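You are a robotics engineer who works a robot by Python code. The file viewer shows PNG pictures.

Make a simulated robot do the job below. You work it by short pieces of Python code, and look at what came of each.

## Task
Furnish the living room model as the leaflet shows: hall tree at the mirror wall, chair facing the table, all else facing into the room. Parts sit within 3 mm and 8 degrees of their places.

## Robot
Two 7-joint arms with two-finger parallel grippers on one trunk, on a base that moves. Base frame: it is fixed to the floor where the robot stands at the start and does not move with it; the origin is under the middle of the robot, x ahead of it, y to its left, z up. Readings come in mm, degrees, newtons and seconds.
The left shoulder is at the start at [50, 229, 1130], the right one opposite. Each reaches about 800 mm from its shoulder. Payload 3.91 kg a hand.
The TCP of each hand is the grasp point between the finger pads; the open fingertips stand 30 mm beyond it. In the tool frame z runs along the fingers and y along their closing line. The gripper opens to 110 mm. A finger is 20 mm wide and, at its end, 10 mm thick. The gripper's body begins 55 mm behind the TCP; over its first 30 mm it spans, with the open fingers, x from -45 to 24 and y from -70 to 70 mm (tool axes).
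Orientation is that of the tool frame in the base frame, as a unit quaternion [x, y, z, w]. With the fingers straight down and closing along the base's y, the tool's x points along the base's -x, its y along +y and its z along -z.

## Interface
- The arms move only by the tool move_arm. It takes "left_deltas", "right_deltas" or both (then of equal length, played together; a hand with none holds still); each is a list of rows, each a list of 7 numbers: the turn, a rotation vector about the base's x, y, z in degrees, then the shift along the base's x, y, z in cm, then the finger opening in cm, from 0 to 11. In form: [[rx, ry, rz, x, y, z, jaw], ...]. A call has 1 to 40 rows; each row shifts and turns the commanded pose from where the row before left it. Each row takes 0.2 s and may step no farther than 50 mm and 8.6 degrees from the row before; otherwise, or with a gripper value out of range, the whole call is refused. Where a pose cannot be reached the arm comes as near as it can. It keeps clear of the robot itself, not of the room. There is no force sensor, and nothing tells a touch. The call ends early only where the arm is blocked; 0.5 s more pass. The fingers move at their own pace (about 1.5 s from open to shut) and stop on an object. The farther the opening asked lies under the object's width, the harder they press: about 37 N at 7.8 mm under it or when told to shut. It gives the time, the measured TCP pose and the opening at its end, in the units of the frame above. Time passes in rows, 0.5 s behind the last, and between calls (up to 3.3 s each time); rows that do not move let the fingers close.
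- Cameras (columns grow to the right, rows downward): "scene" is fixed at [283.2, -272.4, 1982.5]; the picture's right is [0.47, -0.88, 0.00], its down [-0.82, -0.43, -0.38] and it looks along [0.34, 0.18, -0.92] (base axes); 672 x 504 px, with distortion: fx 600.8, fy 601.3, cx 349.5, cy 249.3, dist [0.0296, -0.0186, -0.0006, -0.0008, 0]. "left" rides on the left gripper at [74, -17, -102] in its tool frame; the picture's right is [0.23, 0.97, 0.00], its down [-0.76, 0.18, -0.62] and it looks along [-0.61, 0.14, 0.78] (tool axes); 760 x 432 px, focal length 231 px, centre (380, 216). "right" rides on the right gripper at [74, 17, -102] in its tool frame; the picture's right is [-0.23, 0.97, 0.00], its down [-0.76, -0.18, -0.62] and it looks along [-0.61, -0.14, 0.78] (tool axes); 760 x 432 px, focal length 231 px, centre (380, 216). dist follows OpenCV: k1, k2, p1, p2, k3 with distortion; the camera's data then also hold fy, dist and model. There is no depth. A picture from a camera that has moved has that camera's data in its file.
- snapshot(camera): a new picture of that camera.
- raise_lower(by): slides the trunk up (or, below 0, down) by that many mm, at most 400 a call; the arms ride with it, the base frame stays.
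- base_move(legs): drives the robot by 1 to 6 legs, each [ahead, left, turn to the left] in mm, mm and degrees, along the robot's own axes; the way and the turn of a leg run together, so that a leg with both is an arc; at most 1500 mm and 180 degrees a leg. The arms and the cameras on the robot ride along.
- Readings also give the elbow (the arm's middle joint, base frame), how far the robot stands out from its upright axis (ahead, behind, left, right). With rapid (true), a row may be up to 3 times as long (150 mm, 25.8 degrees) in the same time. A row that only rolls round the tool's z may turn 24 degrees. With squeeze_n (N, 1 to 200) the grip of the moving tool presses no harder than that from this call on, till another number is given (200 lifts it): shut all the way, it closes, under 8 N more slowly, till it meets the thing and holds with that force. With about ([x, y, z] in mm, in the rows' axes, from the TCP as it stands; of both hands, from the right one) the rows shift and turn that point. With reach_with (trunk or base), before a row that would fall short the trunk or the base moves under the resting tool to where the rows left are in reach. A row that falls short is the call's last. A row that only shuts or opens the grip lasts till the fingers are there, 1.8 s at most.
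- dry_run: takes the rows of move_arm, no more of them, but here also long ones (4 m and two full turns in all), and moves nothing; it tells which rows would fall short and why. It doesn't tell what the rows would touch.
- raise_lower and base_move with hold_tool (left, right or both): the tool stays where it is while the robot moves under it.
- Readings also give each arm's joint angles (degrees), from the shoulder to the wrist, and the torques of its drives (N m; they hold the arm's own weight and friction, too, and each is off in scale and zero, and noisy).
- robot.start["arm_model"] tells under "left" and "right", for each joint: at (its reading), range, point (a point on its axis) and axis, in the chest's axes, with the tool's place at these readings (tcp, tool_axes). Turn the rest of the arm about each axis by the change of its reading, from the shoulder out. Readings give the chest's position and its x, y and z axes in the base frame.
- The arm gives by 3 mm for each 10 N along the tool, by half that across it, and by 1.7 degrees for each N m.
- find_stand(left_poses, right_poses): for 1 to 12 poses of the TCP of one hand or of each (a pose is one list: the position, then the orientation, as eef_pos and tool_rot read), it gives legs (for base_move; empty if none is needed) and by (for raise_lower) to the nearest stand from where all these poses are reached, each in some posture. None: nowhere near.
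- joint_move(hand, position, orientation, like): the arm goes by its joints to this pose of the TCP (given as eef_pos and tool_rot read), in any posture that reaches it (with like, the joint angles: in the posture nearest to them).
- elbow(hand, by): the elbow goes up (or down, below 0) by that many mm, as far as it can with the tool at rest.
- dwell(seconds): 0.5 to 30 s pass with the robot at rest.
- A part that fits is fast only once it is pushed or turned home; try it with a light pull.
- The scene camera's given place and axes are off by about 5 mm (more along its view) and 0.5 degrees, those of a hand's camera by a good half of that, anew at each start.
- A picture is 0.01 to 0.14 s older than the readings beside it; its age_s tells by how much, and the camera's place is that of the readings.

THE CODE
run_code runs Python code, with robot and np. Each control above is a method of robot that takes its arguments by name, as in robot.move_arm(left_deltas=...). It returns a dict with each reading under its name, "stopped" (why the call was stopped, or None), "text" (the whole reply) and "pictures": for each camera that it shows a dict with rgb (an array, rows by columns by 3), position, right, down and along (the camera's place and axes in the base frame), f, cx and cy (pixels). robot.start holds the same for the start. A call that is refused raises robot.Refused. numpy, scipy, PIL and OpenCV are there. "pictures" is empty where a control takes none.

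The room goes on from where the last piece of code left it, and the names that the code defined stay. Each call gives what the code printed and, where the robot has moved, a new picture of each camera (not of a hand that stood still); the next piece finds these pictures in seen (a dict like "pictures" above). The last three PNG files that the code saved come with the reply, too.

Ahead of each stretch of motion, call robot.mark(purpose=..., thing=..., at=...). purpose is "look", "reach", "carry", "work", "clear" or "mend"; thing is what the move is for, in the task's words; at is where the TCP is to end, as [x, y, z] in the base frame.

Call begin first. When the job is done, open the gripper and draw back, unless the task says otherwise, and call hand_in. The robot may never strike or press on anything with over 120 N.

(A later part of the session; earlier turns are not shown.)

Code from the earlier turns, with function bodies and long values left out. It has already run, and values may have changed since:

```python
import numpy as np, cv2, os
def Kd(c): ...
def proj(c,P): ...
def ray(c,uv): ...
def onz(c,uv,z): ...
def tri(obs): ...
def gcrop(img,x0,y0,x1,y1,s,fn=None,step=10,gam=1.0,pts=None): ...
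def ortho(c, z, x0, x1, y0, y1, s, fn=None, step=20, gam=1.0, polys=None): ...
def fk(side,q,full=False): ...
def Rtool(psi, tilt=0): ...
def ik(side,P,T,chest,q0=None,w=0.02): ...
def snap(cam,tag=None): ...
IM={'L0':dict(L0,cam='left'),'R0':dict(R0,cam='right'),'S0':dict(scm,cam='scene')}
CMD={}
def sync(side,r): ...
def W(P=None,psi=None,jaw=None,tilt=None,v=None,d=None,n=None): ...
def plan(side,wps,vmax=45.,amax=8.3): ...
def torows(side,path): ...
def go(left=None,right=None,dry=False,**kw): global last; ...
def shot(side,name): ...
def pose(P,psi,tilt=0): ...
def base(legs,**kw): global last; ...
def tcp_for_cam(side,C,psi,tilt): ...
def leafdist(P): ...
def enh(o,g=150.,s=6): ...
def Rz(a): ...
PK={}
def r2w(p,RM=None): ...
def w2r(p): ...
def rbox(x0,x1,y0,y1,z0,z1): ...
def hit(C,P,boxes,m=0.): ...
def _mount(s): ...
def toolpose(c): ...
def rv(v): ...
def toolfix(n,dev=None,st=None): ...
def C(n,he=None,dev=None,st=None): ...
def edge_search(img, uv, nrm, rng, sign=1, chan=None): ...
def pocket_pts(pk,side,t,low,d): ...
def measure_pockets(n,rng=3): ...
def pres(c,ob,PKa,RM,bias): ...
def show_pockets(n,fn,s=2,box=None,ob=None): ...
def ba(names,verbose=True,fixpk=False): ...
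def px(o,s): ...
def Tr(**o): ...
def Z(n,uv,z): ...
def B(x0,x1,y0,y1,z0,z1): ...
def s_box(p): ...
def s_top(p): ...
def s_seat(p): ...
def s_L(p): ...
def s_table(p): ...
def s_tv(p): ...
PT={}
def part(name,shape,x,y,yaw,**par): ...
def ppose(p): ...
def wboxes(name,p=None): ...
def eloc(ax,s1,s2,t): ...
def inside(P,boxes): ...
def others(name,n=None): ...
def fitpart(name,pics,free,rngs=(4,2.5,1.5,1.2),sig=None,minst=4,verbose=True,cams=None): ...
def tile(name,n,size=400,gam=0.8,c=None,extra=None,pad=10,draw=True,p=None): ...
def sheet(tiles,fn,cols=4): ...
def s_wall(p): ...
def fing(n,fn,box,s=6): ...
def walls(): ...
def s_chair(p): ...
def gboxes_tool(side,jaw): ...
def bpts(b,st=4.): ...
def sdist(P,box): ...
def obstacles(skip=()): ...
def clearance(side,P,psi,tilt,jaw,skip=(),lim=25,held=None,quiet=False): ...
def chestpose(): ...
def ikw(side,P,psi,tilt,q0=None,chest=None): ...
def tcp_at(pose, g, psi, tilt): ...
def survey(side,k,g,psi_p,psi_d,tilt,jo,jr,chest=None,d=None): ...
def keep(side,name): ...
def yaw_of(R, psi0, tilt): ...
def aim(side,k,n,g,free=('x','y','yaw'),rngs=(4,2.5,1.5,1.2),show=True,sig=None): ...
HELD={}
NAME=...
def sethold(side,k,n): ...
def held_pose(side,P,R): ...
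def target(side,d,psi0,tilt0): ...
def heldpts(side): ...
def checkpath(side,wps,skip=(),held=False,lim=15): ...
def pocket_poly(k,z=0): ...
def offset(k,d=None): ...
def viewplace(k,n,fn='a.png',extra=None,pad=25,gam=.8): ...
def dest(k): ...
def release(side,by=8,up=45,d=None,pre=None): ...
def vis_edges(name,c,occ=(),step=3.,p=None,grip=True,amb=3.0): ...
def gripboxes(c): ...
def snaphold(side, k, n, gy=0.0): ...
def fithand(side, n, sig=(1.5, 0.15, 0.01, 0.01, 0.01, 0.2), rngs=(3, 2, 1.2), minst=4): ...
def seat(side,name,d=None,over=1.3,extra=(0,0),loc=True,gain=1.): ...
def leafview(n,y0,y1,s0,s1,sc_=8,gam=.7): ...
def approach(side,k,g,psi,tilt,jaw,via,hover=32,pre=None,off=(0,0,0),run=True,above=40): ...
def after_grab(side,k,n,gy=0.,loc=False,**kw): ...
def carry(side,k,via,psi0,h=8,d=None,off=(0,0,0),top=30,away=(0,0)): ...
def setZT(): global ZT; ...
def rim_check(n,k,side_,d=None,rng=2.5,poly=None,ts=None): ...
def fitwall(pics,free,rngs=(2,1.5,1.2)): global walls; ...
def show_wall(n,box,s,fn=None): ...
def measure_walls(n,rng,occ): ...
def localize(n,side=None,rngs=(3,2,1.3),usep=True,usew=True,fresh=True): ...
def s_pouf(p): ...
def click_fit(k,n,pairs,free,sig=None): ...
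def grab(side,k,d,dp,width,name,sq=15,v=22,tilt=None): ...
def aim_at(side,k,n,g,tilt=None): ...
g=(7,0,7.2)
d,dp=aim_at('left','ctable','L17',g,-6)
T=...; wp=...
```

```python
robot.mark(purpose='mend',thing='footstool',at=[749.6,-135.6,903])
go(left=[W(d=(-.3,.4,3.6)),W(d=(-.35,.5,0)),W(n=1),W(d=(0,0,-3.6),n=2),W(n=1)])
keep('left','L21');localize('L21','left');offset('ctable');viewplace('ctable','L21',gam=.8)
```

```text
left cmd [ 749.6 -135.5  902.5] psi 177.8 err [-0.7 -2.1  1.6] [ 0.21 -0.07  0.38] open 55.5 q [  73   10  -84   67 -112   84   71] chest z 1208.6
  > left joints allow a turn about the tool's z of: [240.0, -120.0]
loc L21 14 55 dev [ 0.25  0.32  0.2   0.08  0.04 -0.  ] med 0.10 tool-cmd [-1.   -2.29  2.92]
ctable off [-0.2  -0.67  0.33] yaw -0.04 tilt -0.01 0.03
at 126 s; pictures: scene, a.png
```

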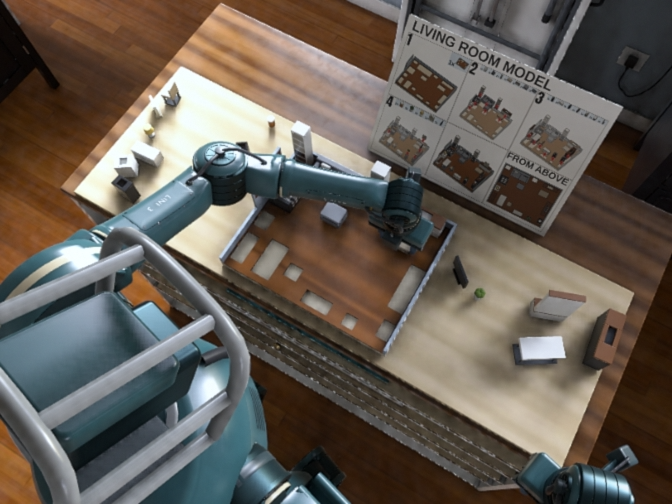

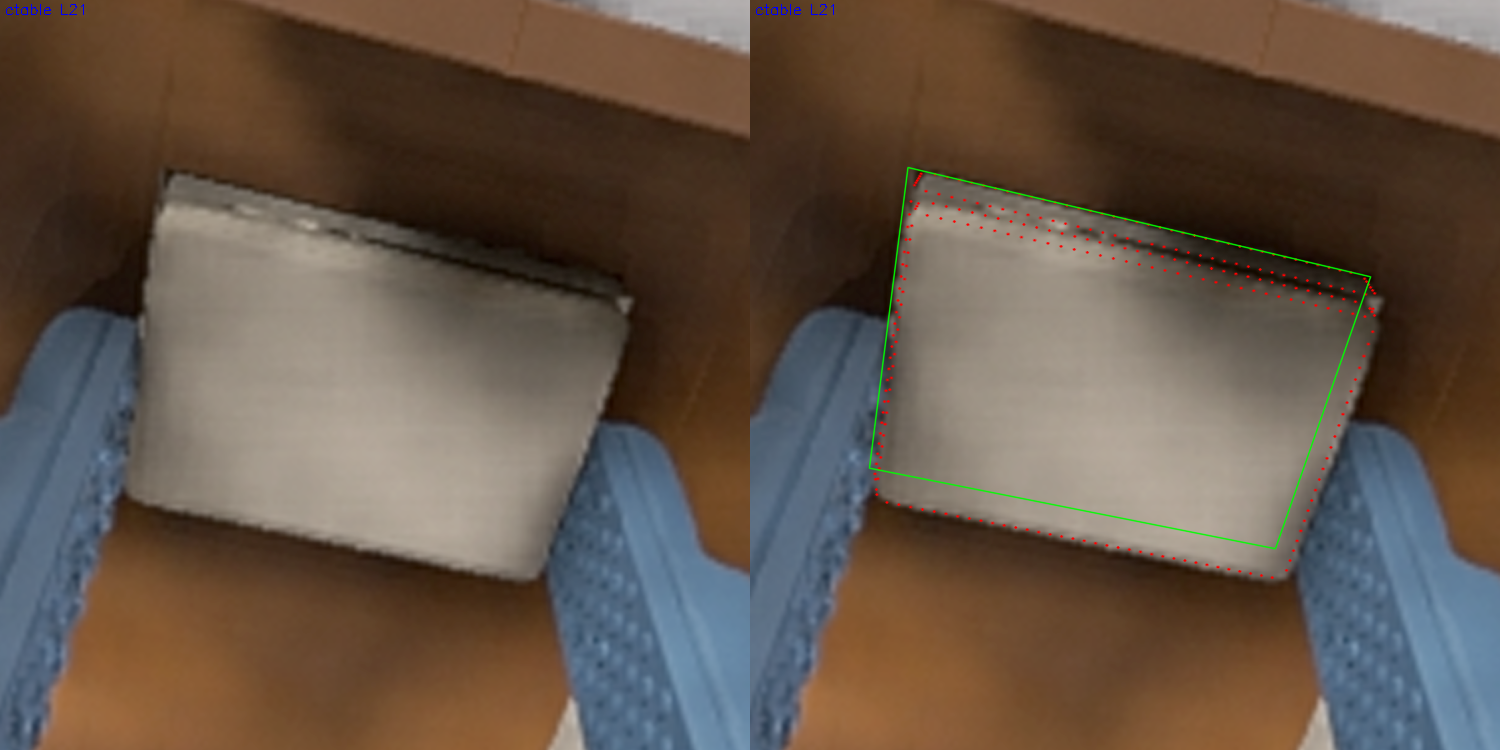

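```python
sheet([gcrop(IM[n]['rgb'],325,115,445,215,7,gam=.6,step=5) for n in ('L18','L19','L20','L21')],'a.png',2)
import copy
h0=copy.deepcopy(HELD['left'])
fithand('left','L21',sig=(1.5,.2,1.5,1.,4.,.5),rngs=(2.5,2,1.2),minst=2);offset('ctable')
o,R=ppose(PT['ctable']['p']);p=PT['ctable']['p']
print([ (w2r(o+R@np.array([a*p['D']/2,b*p['W']/2,0]))-[PK['ctable'][0],PK['ctable'][1],0]).round(1) for a in(-1,1) for b in(-1,1)],PK['ctable'][2:]/2)
viewplace('ctable','L21','b.png',gam=.6)
```

```text
hand fit [-0.03  0.11  0.69 -0.76  0.78 -0.19] n 56 med 0.17
in hand [ 6.26  0.42 36.46] part axes in tool [ -0.2 174.6  -1.6]
ctable off [ 0.04 -1.1   1.13] yaw -0.23 tilt 0.75 0.81
[array([19.2, 26.7, -3. ]), array([ 18.9, -29.1,  -2.2]), array([-18.8,  26.9,  -3.5]), array([-19. , -28.9,  -2.8])] [19.67107079 28.60557896]
at 126 s; pictures: a.png, b.png
```

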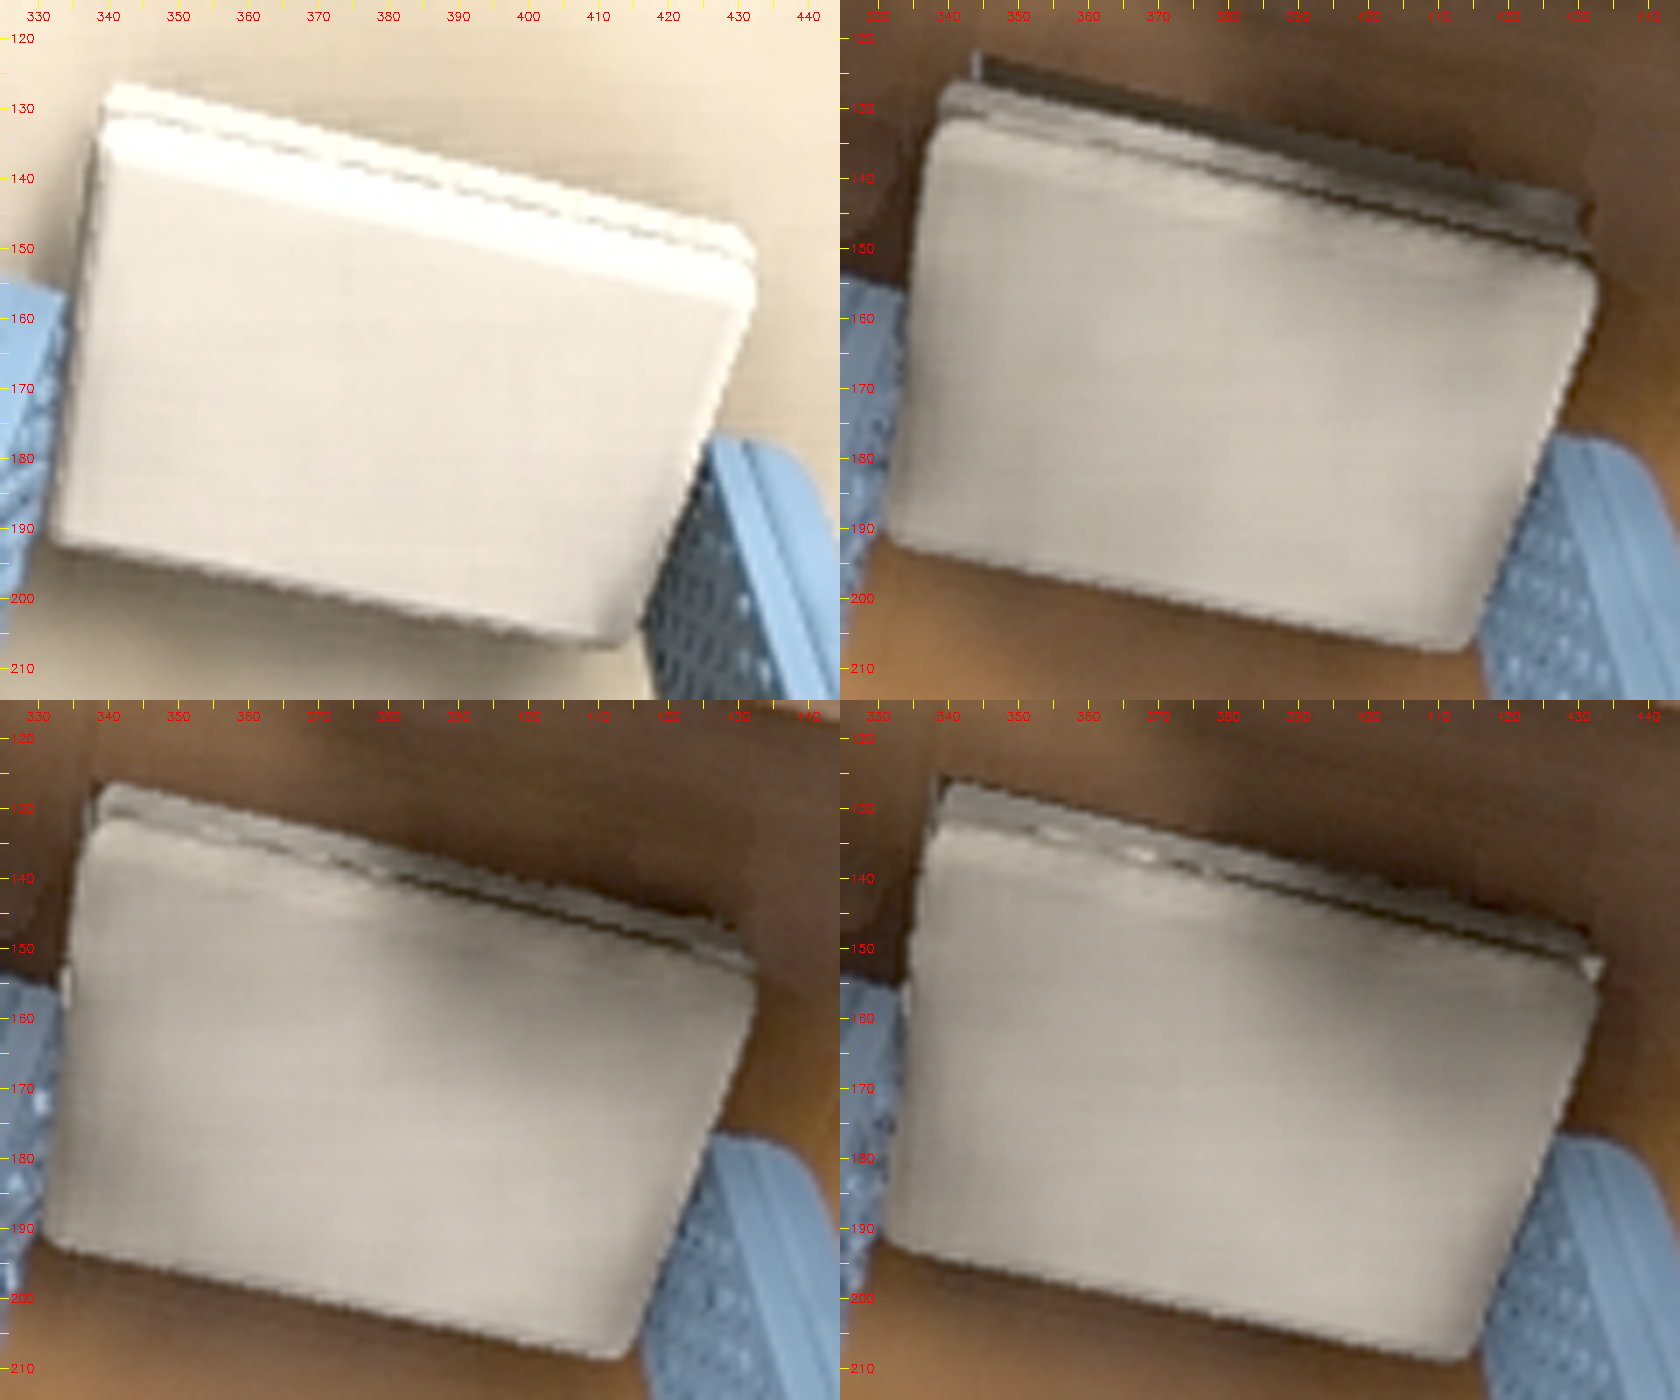

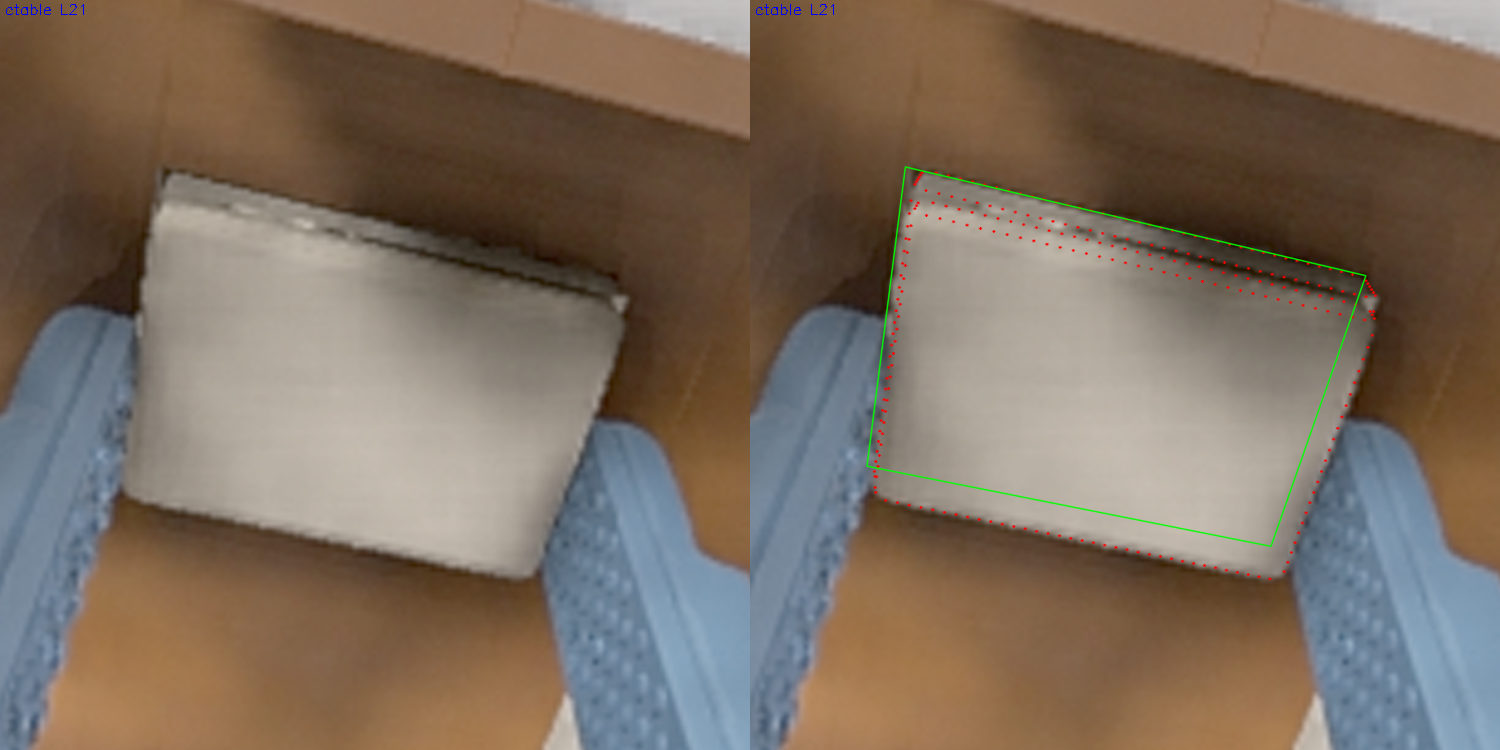

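```python
go(left=release('left',by=8,up=50));keep('left','L22');localize('L22')
PT['ctable']['p'].update(dest('ctable'));fitpart('ctable',['L22'],['x','y','z','yaw'],rngs=(1.5,1.2),minst=2);offset('ctable');PT['ctable']['p'].update(dest('ctable'));viewplace('ctable','L22',gam=.7,pad=15)
for n in ('L17','L18','L13','L12'): IM[n]['state']['night']=dict(IM['L22']['state']['night'])
fitpart('night',['L17','L18','L13','L6','L5','L4'],['x','y','yaw','H'],rngs=(2,1.5,1.2))
fitpart('bench',['L17','L18','L13','L12','L6','L5','L4'],['x','y','yaw','H'],rngs=(2,1.5,1.2))
for tilt in (15,22):
  survey('left','night',(2,0,21),210.9,88.1,tilt,48,43)
survey('left','night',(0,0,30),300.9,178.1,0,44,37)
survey('left','night',(0,0,30),120.9,-1.9,0,44,37)
```

```text
left cmd [ 749.6 -135.5  952.5] psi 177.8 err [-1.3 -1.9 -0.3] [ 0.21 -0.07  0.38] open 63.5 q [  77   11  -82   70 -110   89   72] chest z 1208.5
  > left joints allow a turn about the tool's z of: [240.0, -120.0]
loc L22 26 104 dev [ 0.15  0.65 -0.02  0.02  0.01  0.  ] med 0.07 tool-cmd [-1.01 -1.77  0.83]
ctable x=758.1(0.47) y=-138.2(0.26) z=869.4(1.17) yaw=178.4(0.44) n 37 med 0.10
ctable off [-0.51 -0.9   0.64] yaw 0.26 tilt 0.00 0.00
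night x=636.9(0.13) y=444.4(0.07) yaw=30.5(0.27) H=40.8(0.14) n 290 med 0.33
bench x=685.4(0.07) y=426.8(0.08) yaw=-178.4(0.16) H=29.7(0.18) n 447 med 0.32
night pick [645. 449. 905.] 210.9 (array([ 129,   96, -147,   85,  -83,   84,   36]), 0.0)
   clear [('bench', (5.8, 'tip+')), ('mat', (18.4, 'tip+'))]
night dest [667. 117. 919.] 88.1 (array([  77,   50,  -95,  111, -106,   94,  -14]), 0.0)
   clear [('arm', (0.5, 'fin-')), ('wall3', (4.6, 'body')), ('wall0', (11.2, 'tip-')), ('floor', (14.4, 'tip+'))]
night pick [648. 451. 904.] 210.9 (array([ -9,  80,  -2,  77, -85,  95,  32]), 0.0)
   clear [('bench', (4.8, 'tip+')), ('mat', (17.3, 'tip-'))]
night dest [667. 113. 918.] 88.1 (array([  78,   46,  -96,  109, -108,  100,  -11]), 0.0)
   clear [('arm', (4.2, 'fin-')), ('wall0', (11.6, 'tip-')), ('wall3', (11.6, 'tip-')), ('floor', (13.3, 'tip-'))]
night pick [637. 444. 915.] 300.9 (array([ 118,  107, -129,  102, -100,   80,  135]), 0.0)
   clear [('bench', (2.7, 'tip+')), ('spkB', (5.2, 'fin-'))]
night dest [667. 127. 929.] 178.1 (array([  76,   61,  -91,  115, -102,   81,   69]), 0.0)
   clear [('wall3', (-2.1, 'fin-')), ('wall0', (4.9, 'tip-'))]
night pick [637. 444. 915.] 120.9 (array([ 118,  107, -129,  102, -100,   80,  -45]), 0.0)
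   clear [('bench', (2.7, 'tip-')), ('spkB', (5.2, 'fin+'))]
night dest [667. 127. 929.] -1.9 (array([  76,   61,  -91,  115, -102,   81, -111]), 0.0)
   clear [('wall3', (-2.1, 'fin+')), ('wall0', (4.9, 'tip+'))]
at 128 s; pictures: scene, left, a.png
```

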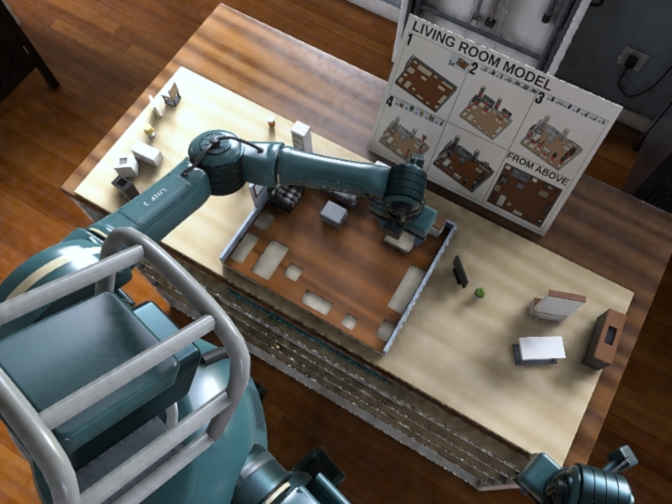

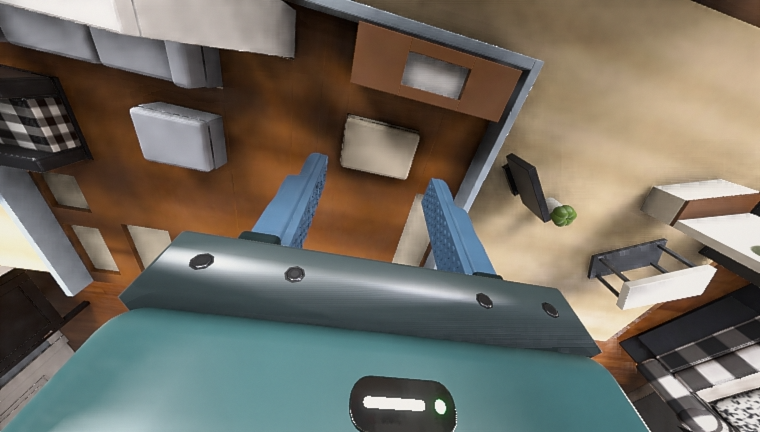

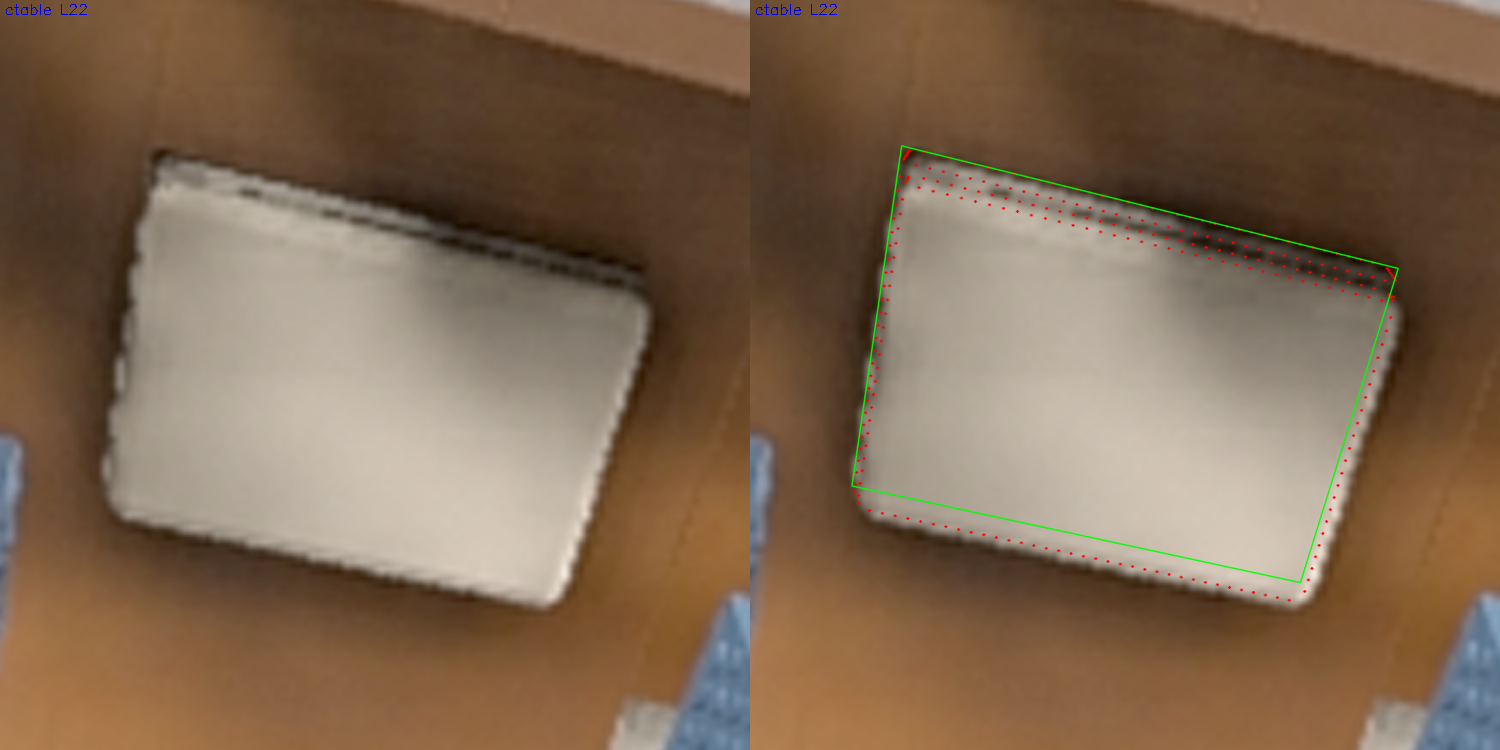

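```python
g=(0,0,27)
survey('left','night',g,210.6,88.1,14,47,42)
wp,T=approach('left','night',g,210.6,14,47,[W((730,-100,1010),tilt=-3),W((680,100,1045),tilt=3,psi=188),W((650,330,1030),tilt=12,psi=205,jaw=47)],hover=34,off=(-.5,-3,.5),above=35)
```

```text
night pick [643. 448. 911.] 210.6 (array([ 133,   99, -147,   87,  -87,   87,   37]), 0.0)
   clear [('bench', (9.5, 'tip+')), ('mat', (24.6, 'tip-'))]
night dest [667. 119. 925.] 88.1 (array([  78,   52,  -94,  112, -106,   94,  -14]), 0.0)
   clear [('arm', (3.1, 'fin-')), ('wall3', (9.0, 'body')), ('wall0', (10.1, 'tip+')), ('floor', (20.6, 'tip-'))]
grasp at [643.6 451.1 910.4]
   clear [('bench', (9.5, 'tip+')), ('mat', (24.6, 'tip-'))]
path 18 rows []
18 rows every row is in reach
at 128 s; pictures: scene
```

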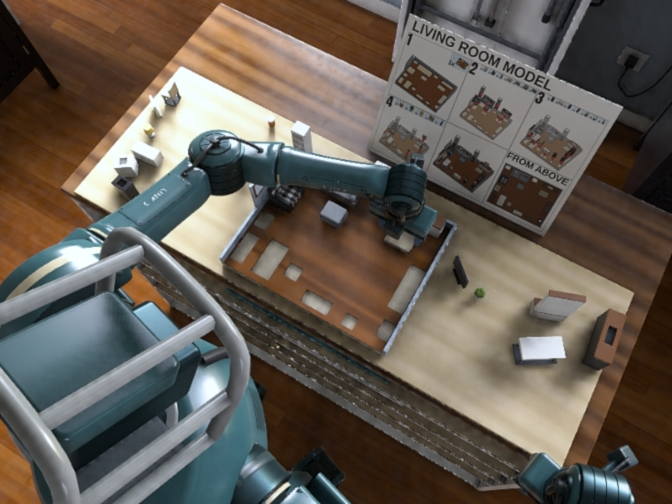

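```python
robot.mark(purpose='reach',thing='side table',at=[float(x) for x in T])
go(left=wp);keep('left','L23');localize('L23')
d,dp=aim('left','night','L23',g);sheet([tile('night','L23',700,draw=False,pad=25,gam=1.5),tile('night','L23',700,pad=25,gam=1.5)],'a.png',2)
```

```text
left cmd [643.6 451.1 944.4] psi 210.6 err [-0.  -4.1 -0.5] [-0.17 -0.11  0.16] open 47.2 q [ 59  97 -77  89 -77  83  36] chest z 1208.1
  > left joints allow a turn about the tool's z of: [200.0, -130.0]
loc L23 0 13 dev [-1.3  -0.23  0.   -0.    0.01 -0.1 ] med 0.11 tool-cmd [-1.46 -5.11 -0.21]
night x=636.5(0.10) y=444.9(0.11) yaw=31.6(0.42) n 70 med 0.16
tool [642.2 445.9 944.2] 210.63 -> shift [  0.5   2.7 -33.3] dpsi 0.93  tool-cmd [-1.5 -5.1 -0.2]
at 132 s; pictures: scene, left, a.png
```

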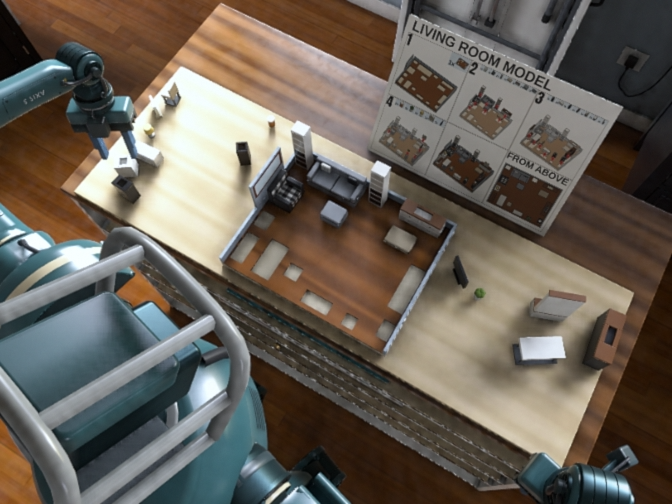

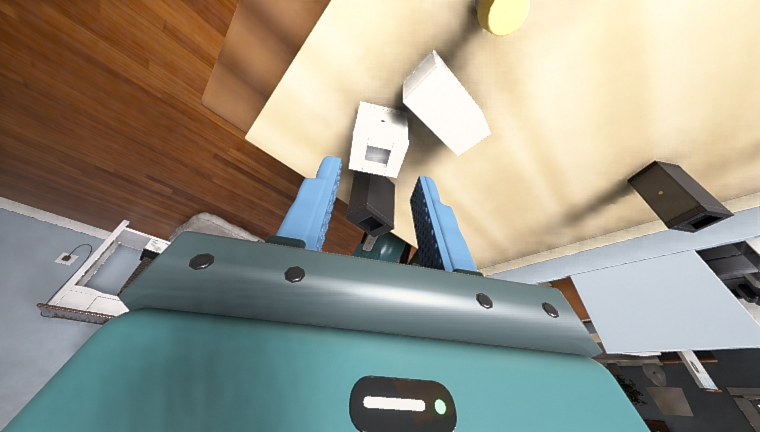

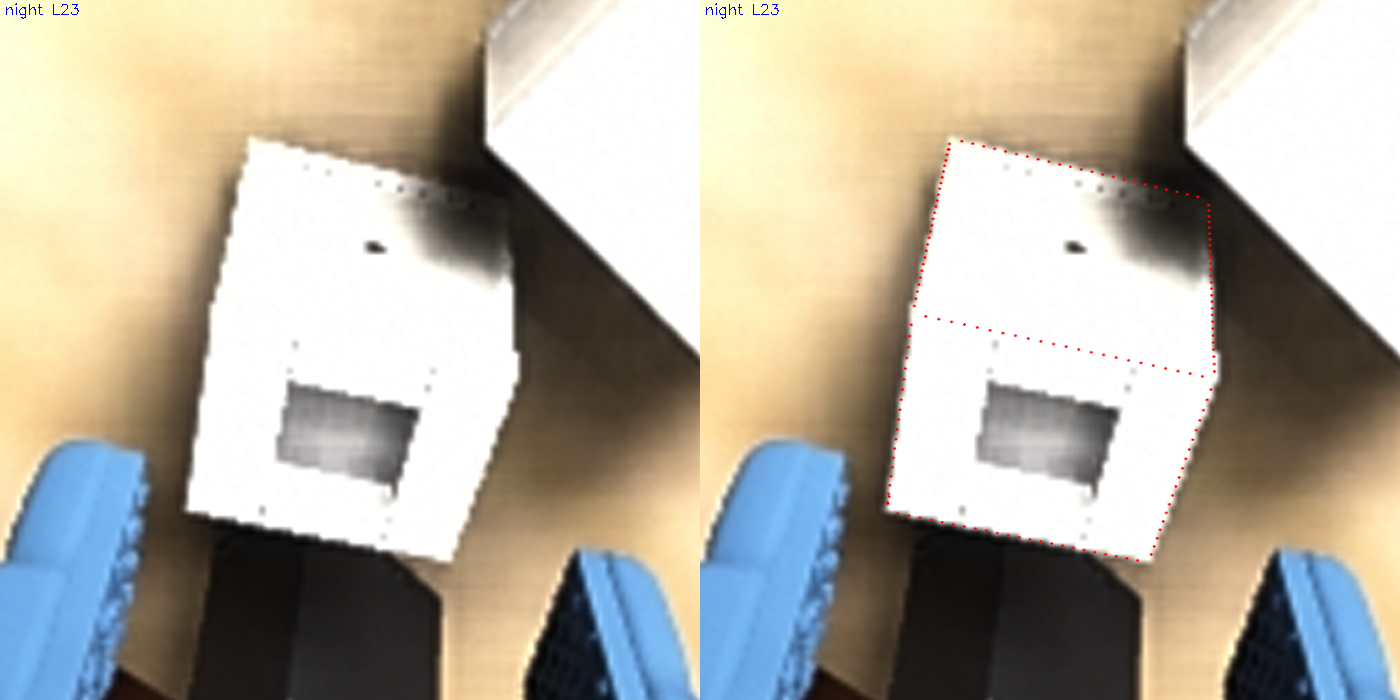

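```python
keep('left','L23b');print(IM['L23b']['position'],IM['L23']['position']);localize('L23b')
d,dp=aim('left','night','L23b',g,show=False)
sheet([gcrop(IM[n]['rgb'],335,85,425,185,7) for n in ('L23','L23b')],'b.png',2)
```

```text
[ 717.5  511.8 1025.6] [ 717.5  511.8 1025.6]
loc L23b 0 13 dev [-1.3  -0.23  0.   -0.    0.01 -0.1 ] med 0.11 tool-cmd [-1.46 -5.11 -0.21]
night x=636.5(0.11) y=444.9(0.11) yaw=31.6(0.43) n 70 med 0.18
tool [642.2 445.9 944.2] 210.63 -> shift [  0.5   2.7 -33.3] dpsi 0.93  tool-cmd [-1.5 -5.1 -0.2]
at 132 s; pictures: b.png
```

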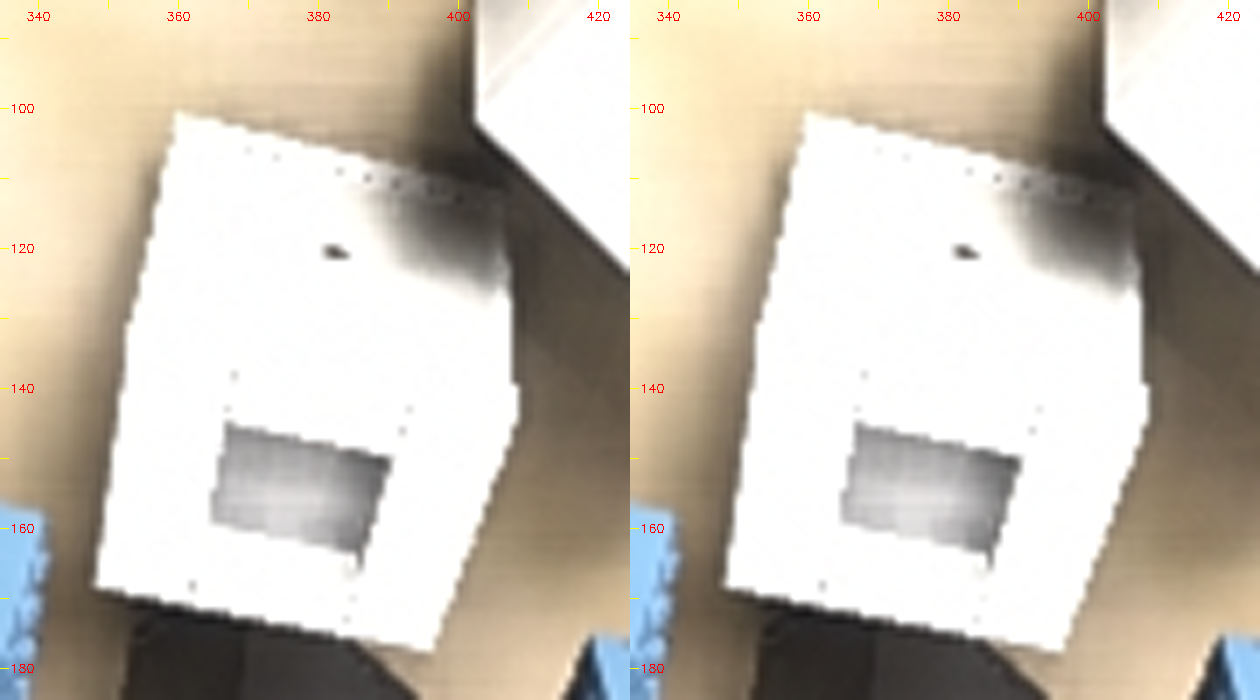

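```python
def carry(side,k,via,psi0,h=7.5,d=None,off=(0,0,0),top=30,away=(0,0)):
    d=d or dest(k);T,psi,tilt=target(side,d,psi0,CMD[side]['tilt']);T=T-np.array(off)
    assert abs(psi-psi0)<8,('psi',psi)
    wp=[];a=np.array([away[0],away[1],0.])
    for w in via:
        w=dict(w)
        if w['psi']=='end': w['psi']=psi
        wp.append(w)
    wp+=[W(T+a+[0,0,h+top],psi=psi,tilt=tilt),W(T+a*.1+[0,0,h+12],v=25),W(T+[0,0,h+5]),W(T+[0,0,h+2]),W(T+[0,0,h+.5]),W(T+[0,0,h])]
    print('target',T.round(1),round(psi,1),round(tilt,2));w=checkpath(side,wp,skip=[k],held=True);go(**{side:wp},dry=True)
    return wp,T
d[:2]-=[.3,1.]
grab('left','night',d,dp*.7,35.6,'L24');after_grab('left','night','L24',gy=(0,0,33))
wp,T=carry('left','night',[W(d=(0,0,15)),W((640,435,995),v=35),W((625,250,1000),psi=140),W((630,110,995),psi='end')],88,off=(-.8,-2.3,.8),top=35,away=(-8,-10))
```

```text
left cmd [643.8 452.8 911.1] psi 211.3 err [-0.6 -4.1 -1.6] [ 0.18  0.12 -0.07] open 35.7 q [ 56  95 -80  87 -77  78  36] chest z 1208.1
  > left joints allow a turn about the tool's z of: [200.0, -130.0]
in hand [ 6.41  0.14 55.48] part axes in tool [178.4   0.  -21.9]
hand fit [1.37 0.1  0.   0.   0.   0.02] n 103 med 0.16
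in hand [ 7.73  0.24 55.15] part axes in tool [178.4   0.  -21.9]
target [668.3 123.1 923.3] 88.1 13.97
path 27 rows [('wall3', (1.6, 'held', 24)), ('wall0', (1.6, 'held', 24)), ('floor', (2.6, 'held', 27)), ('arm', (8.3, 'fin-', 27)), ('mat', (8.4, 'held', 1)), ('bench', (11.4, 'held', 1))]
27 rows every row is in reach
at 134 s; pictures: scene, left, a.png
```

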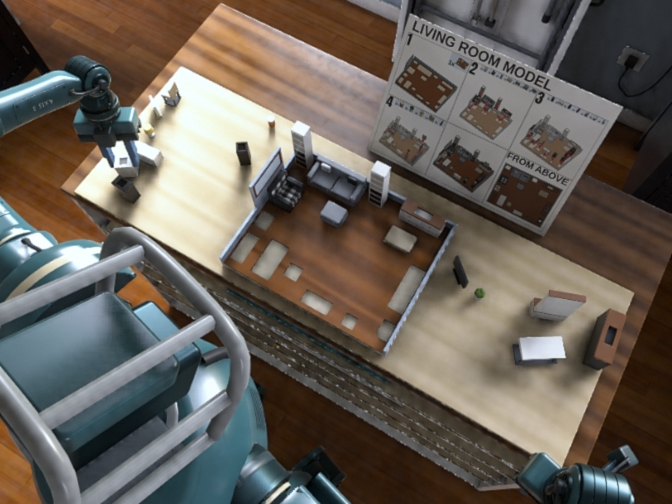

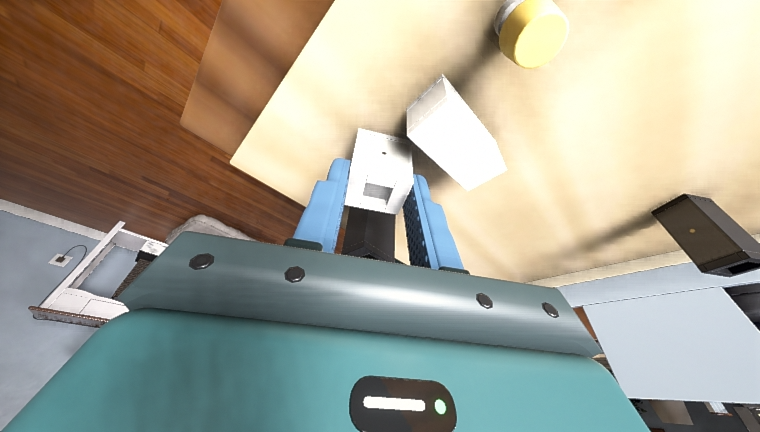

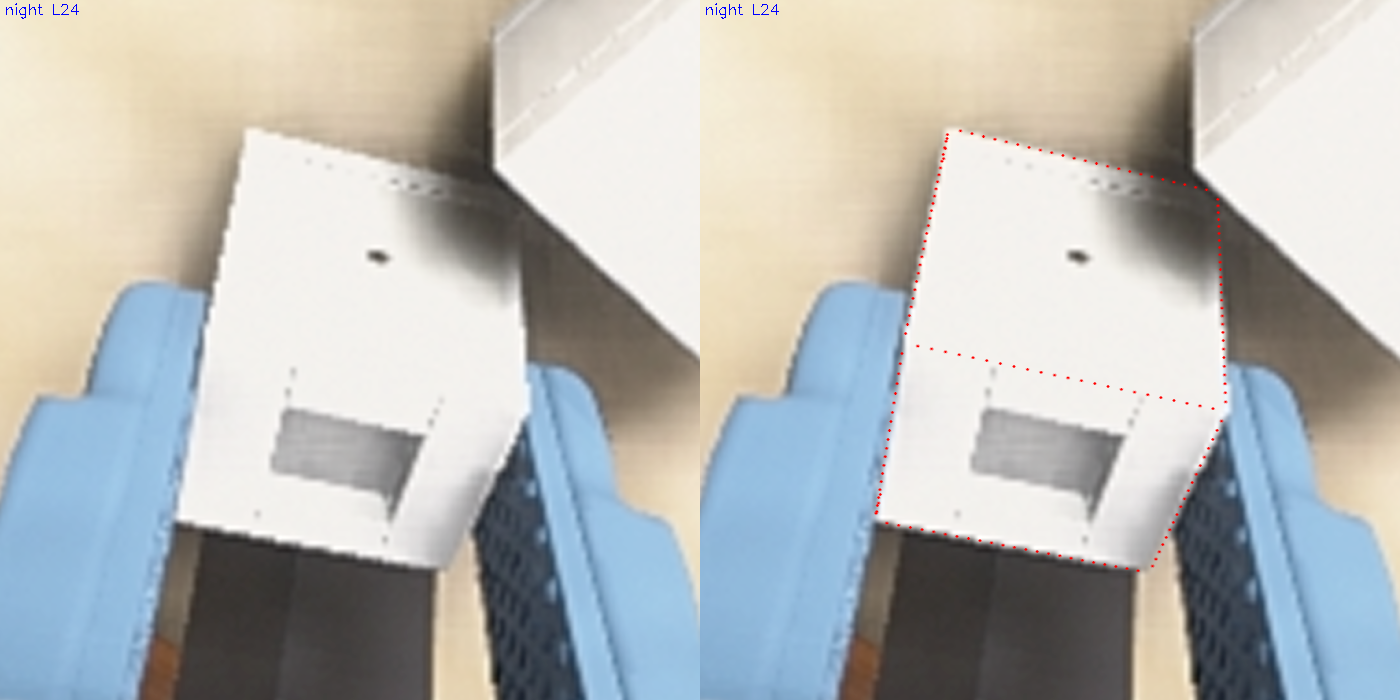

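```python
robot.mark(purpose='carry',thing='side table',at=[float(x) for x in T]); go(left=wp); keep('left','L25'); localize('L25','left'); print(offset('night')); viewplace('night','L25')
```

```text
left cmd [668.3 123.1 930.8] psi 88.1 err [-0.6 -1.3  0.7] [-0.16 -0.1   0.12] open 35.7 q [  74   53  -88  113 -107   97  -15] chest z 1207.0
  > left joints allow a turn about the tool's z of: [160.0, -190.0]
loc L25 81 66 dev [-0.38  1.27 -0.95  0.03 -0.02  0.02] med 0.09 tool-cmd [-1.12 -0.6   0.67]
night off [-0.15  1.62  7.37] yaw 0.04 tilt -0.05 -0.07
[-0.14953338  1.6220097   7.36581336]
at 139 s; pictures: scene, left, a.png
```

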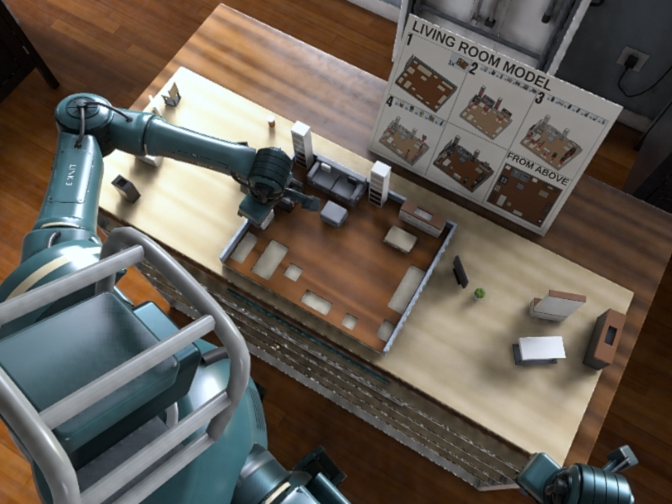

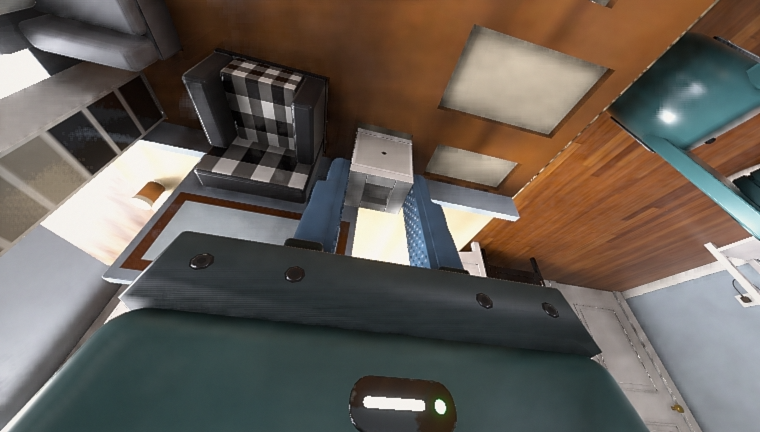

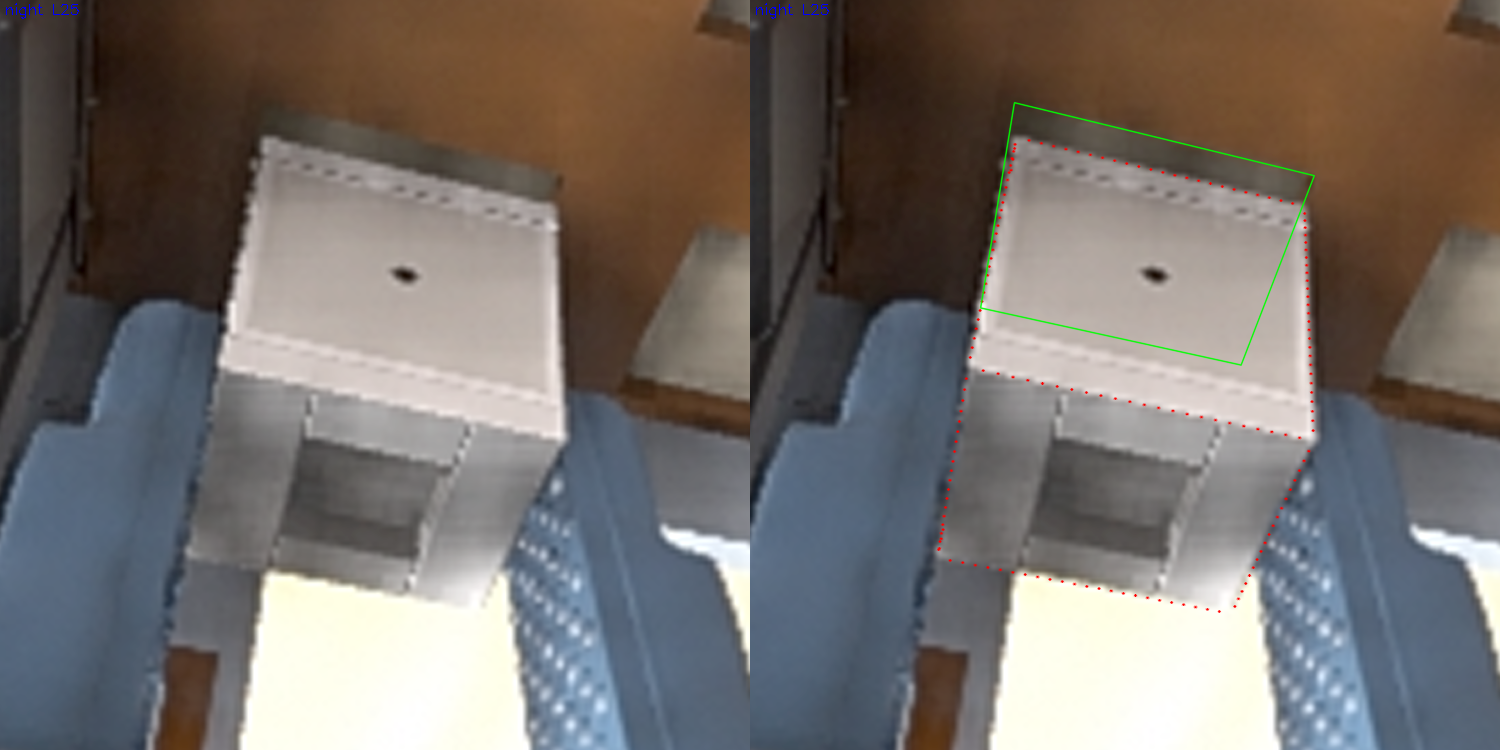

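```python
seat('left','L26'); print(offset('night')); viewplace('night','L26')
```

```text
left cmd [668.4 121.5 922.1] psi 88.1 err [-0.1 -1.5  3. ] [ 0.25 -0.2   0.19] open 35.7 q [  74   52  -89  112 -108   97  -15] chest z 1208.5
  > left joints allow a turn about the tool's z of: [160.0, -190.0]
loc L26 79 61 dev [-0.42  0.53 -0.29 -0.01  0.   -0.02] med 0.09 tool-cmd [-1.28 -1.3   2.88]
night off [-0.23 -0.42  0.93] yaw 0.10 tilt -0.13 0.22
night off [-0.23 -0.42  0.93] yaw 0.10 tilt -0.13 0.22
[-0.22953941 -0.42083608  0.93332551]
at 140 s; pictures: scene, left, a.png
```

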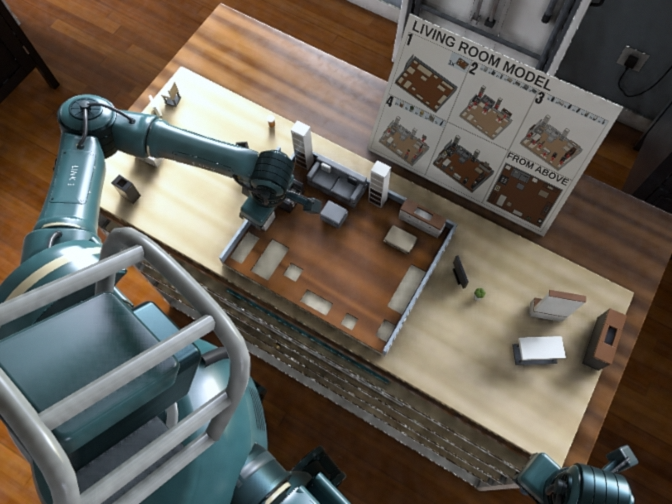

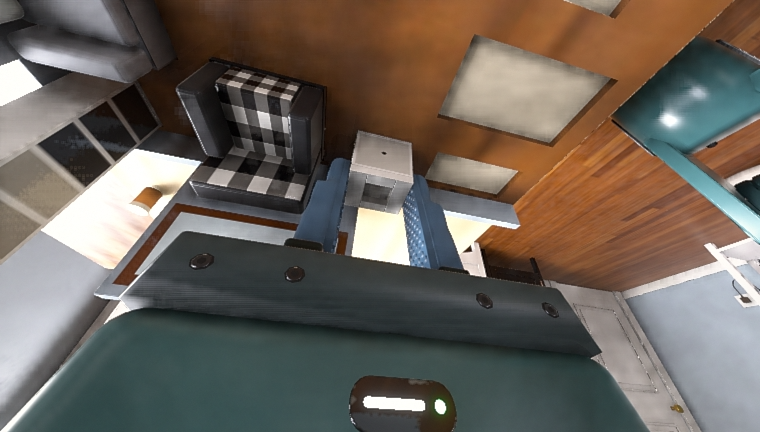

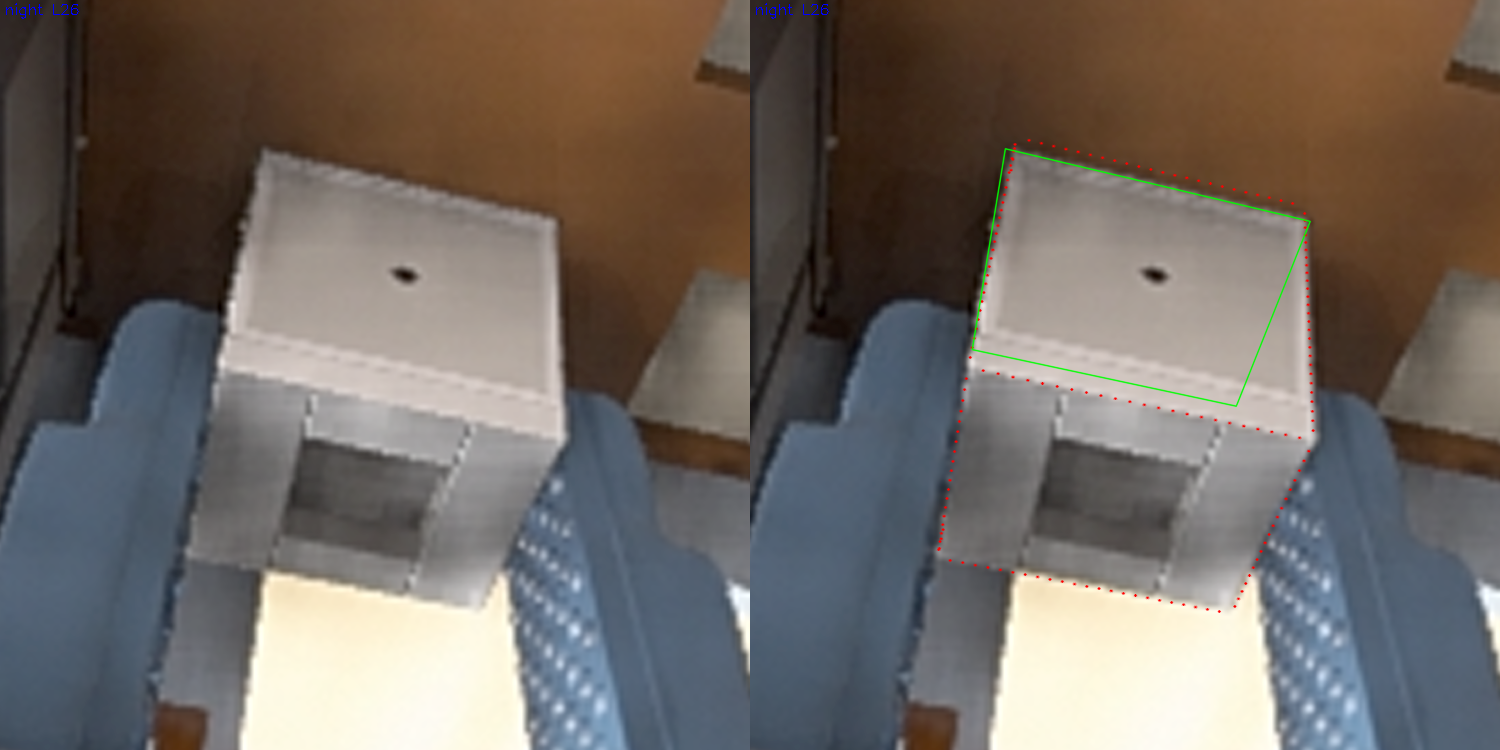

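```python
def topview(k,n,fn=None,s=14,half=24,z=None,gam=.8):
    p=PT[k]['p'];o,R=ppose(p);c=C(n);z=p['H'] if z is None else z
    u=(np.arange(2*half*s)/s-half);Yp,Xp=np.meshgrid(-u,-u)   # up=+x(part), left=+y(part)
    P=o+np.stack([Xp,Yp,np.full_like(Xp,z)],-1).reshape(-1,3)@R.T
    uv=proj(c,P).reshape(Xp.shape+(2,)).astype(np.float32)
    im=cv2.remap(c['rgb'],uv[...,0],uv[...,1],cv2.INTER_CUBIC);im=(255*(im/255.)**gam).astype(np.uint8).copy()
    for v in range(-(half//5)*5,half,5):
        q=int((half-v)*s);cv2.line(im,(q,0),(q,10),(255,0,0),1);cv2.putText(im,str(v),(q-8,22),0,.4,(255,0,0),1);cv2.line(im,(0,q),(10,q),(255,0,0),1);cv2.putText(im,str(v),(12,q+4),0,.4,(255,0,0),1)
        for w in range(-(half//5)*5,half,5): cv2.circle(im,(q,int((half-w)*s)),1,(255,0,0),-1)
    return im
sheet([topview('night','L26'),topview('night','L24')],'a.png',2)
print([n for n in IM])
sheet([tile(k,n,370,pad=18,draw=dr) for k in('chair',) for dr in (False,True) for n in ('L21','L22','L23','L24')],'b.png',4)
```

```text
['L0', 'R0', 'S0', 'L1', 'R1', 'L2', 'R2', 'L3', 'R3', 'R4', 'R5', 'R6', 'R7', 'R8', 'R9', 'R10', 'R11', 'R12', 'R13', 'R14', 'R15', 'R16', 'R17', 'R18', 'R19', 'R20', 'R21', 'R22', 'R23', 'R24', 'R25', 'R26', 'R27', 'R28', 'R29', 'R30', 'R31', 'R32', 'R33', 'L4', 'S1', 'L5', 'L6', 'L7', 'L8', 'L9', 'L10', 'L11', 'L12', 'L13', 'L14', 'L15', 'L16', 'L17', 'L18', 'L19', 'L20', 'L21', 'L22', 'L23', 'L23b', 'L24', 'L25', 'L26']
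at 140 s; pictures: a.png, b.png
```

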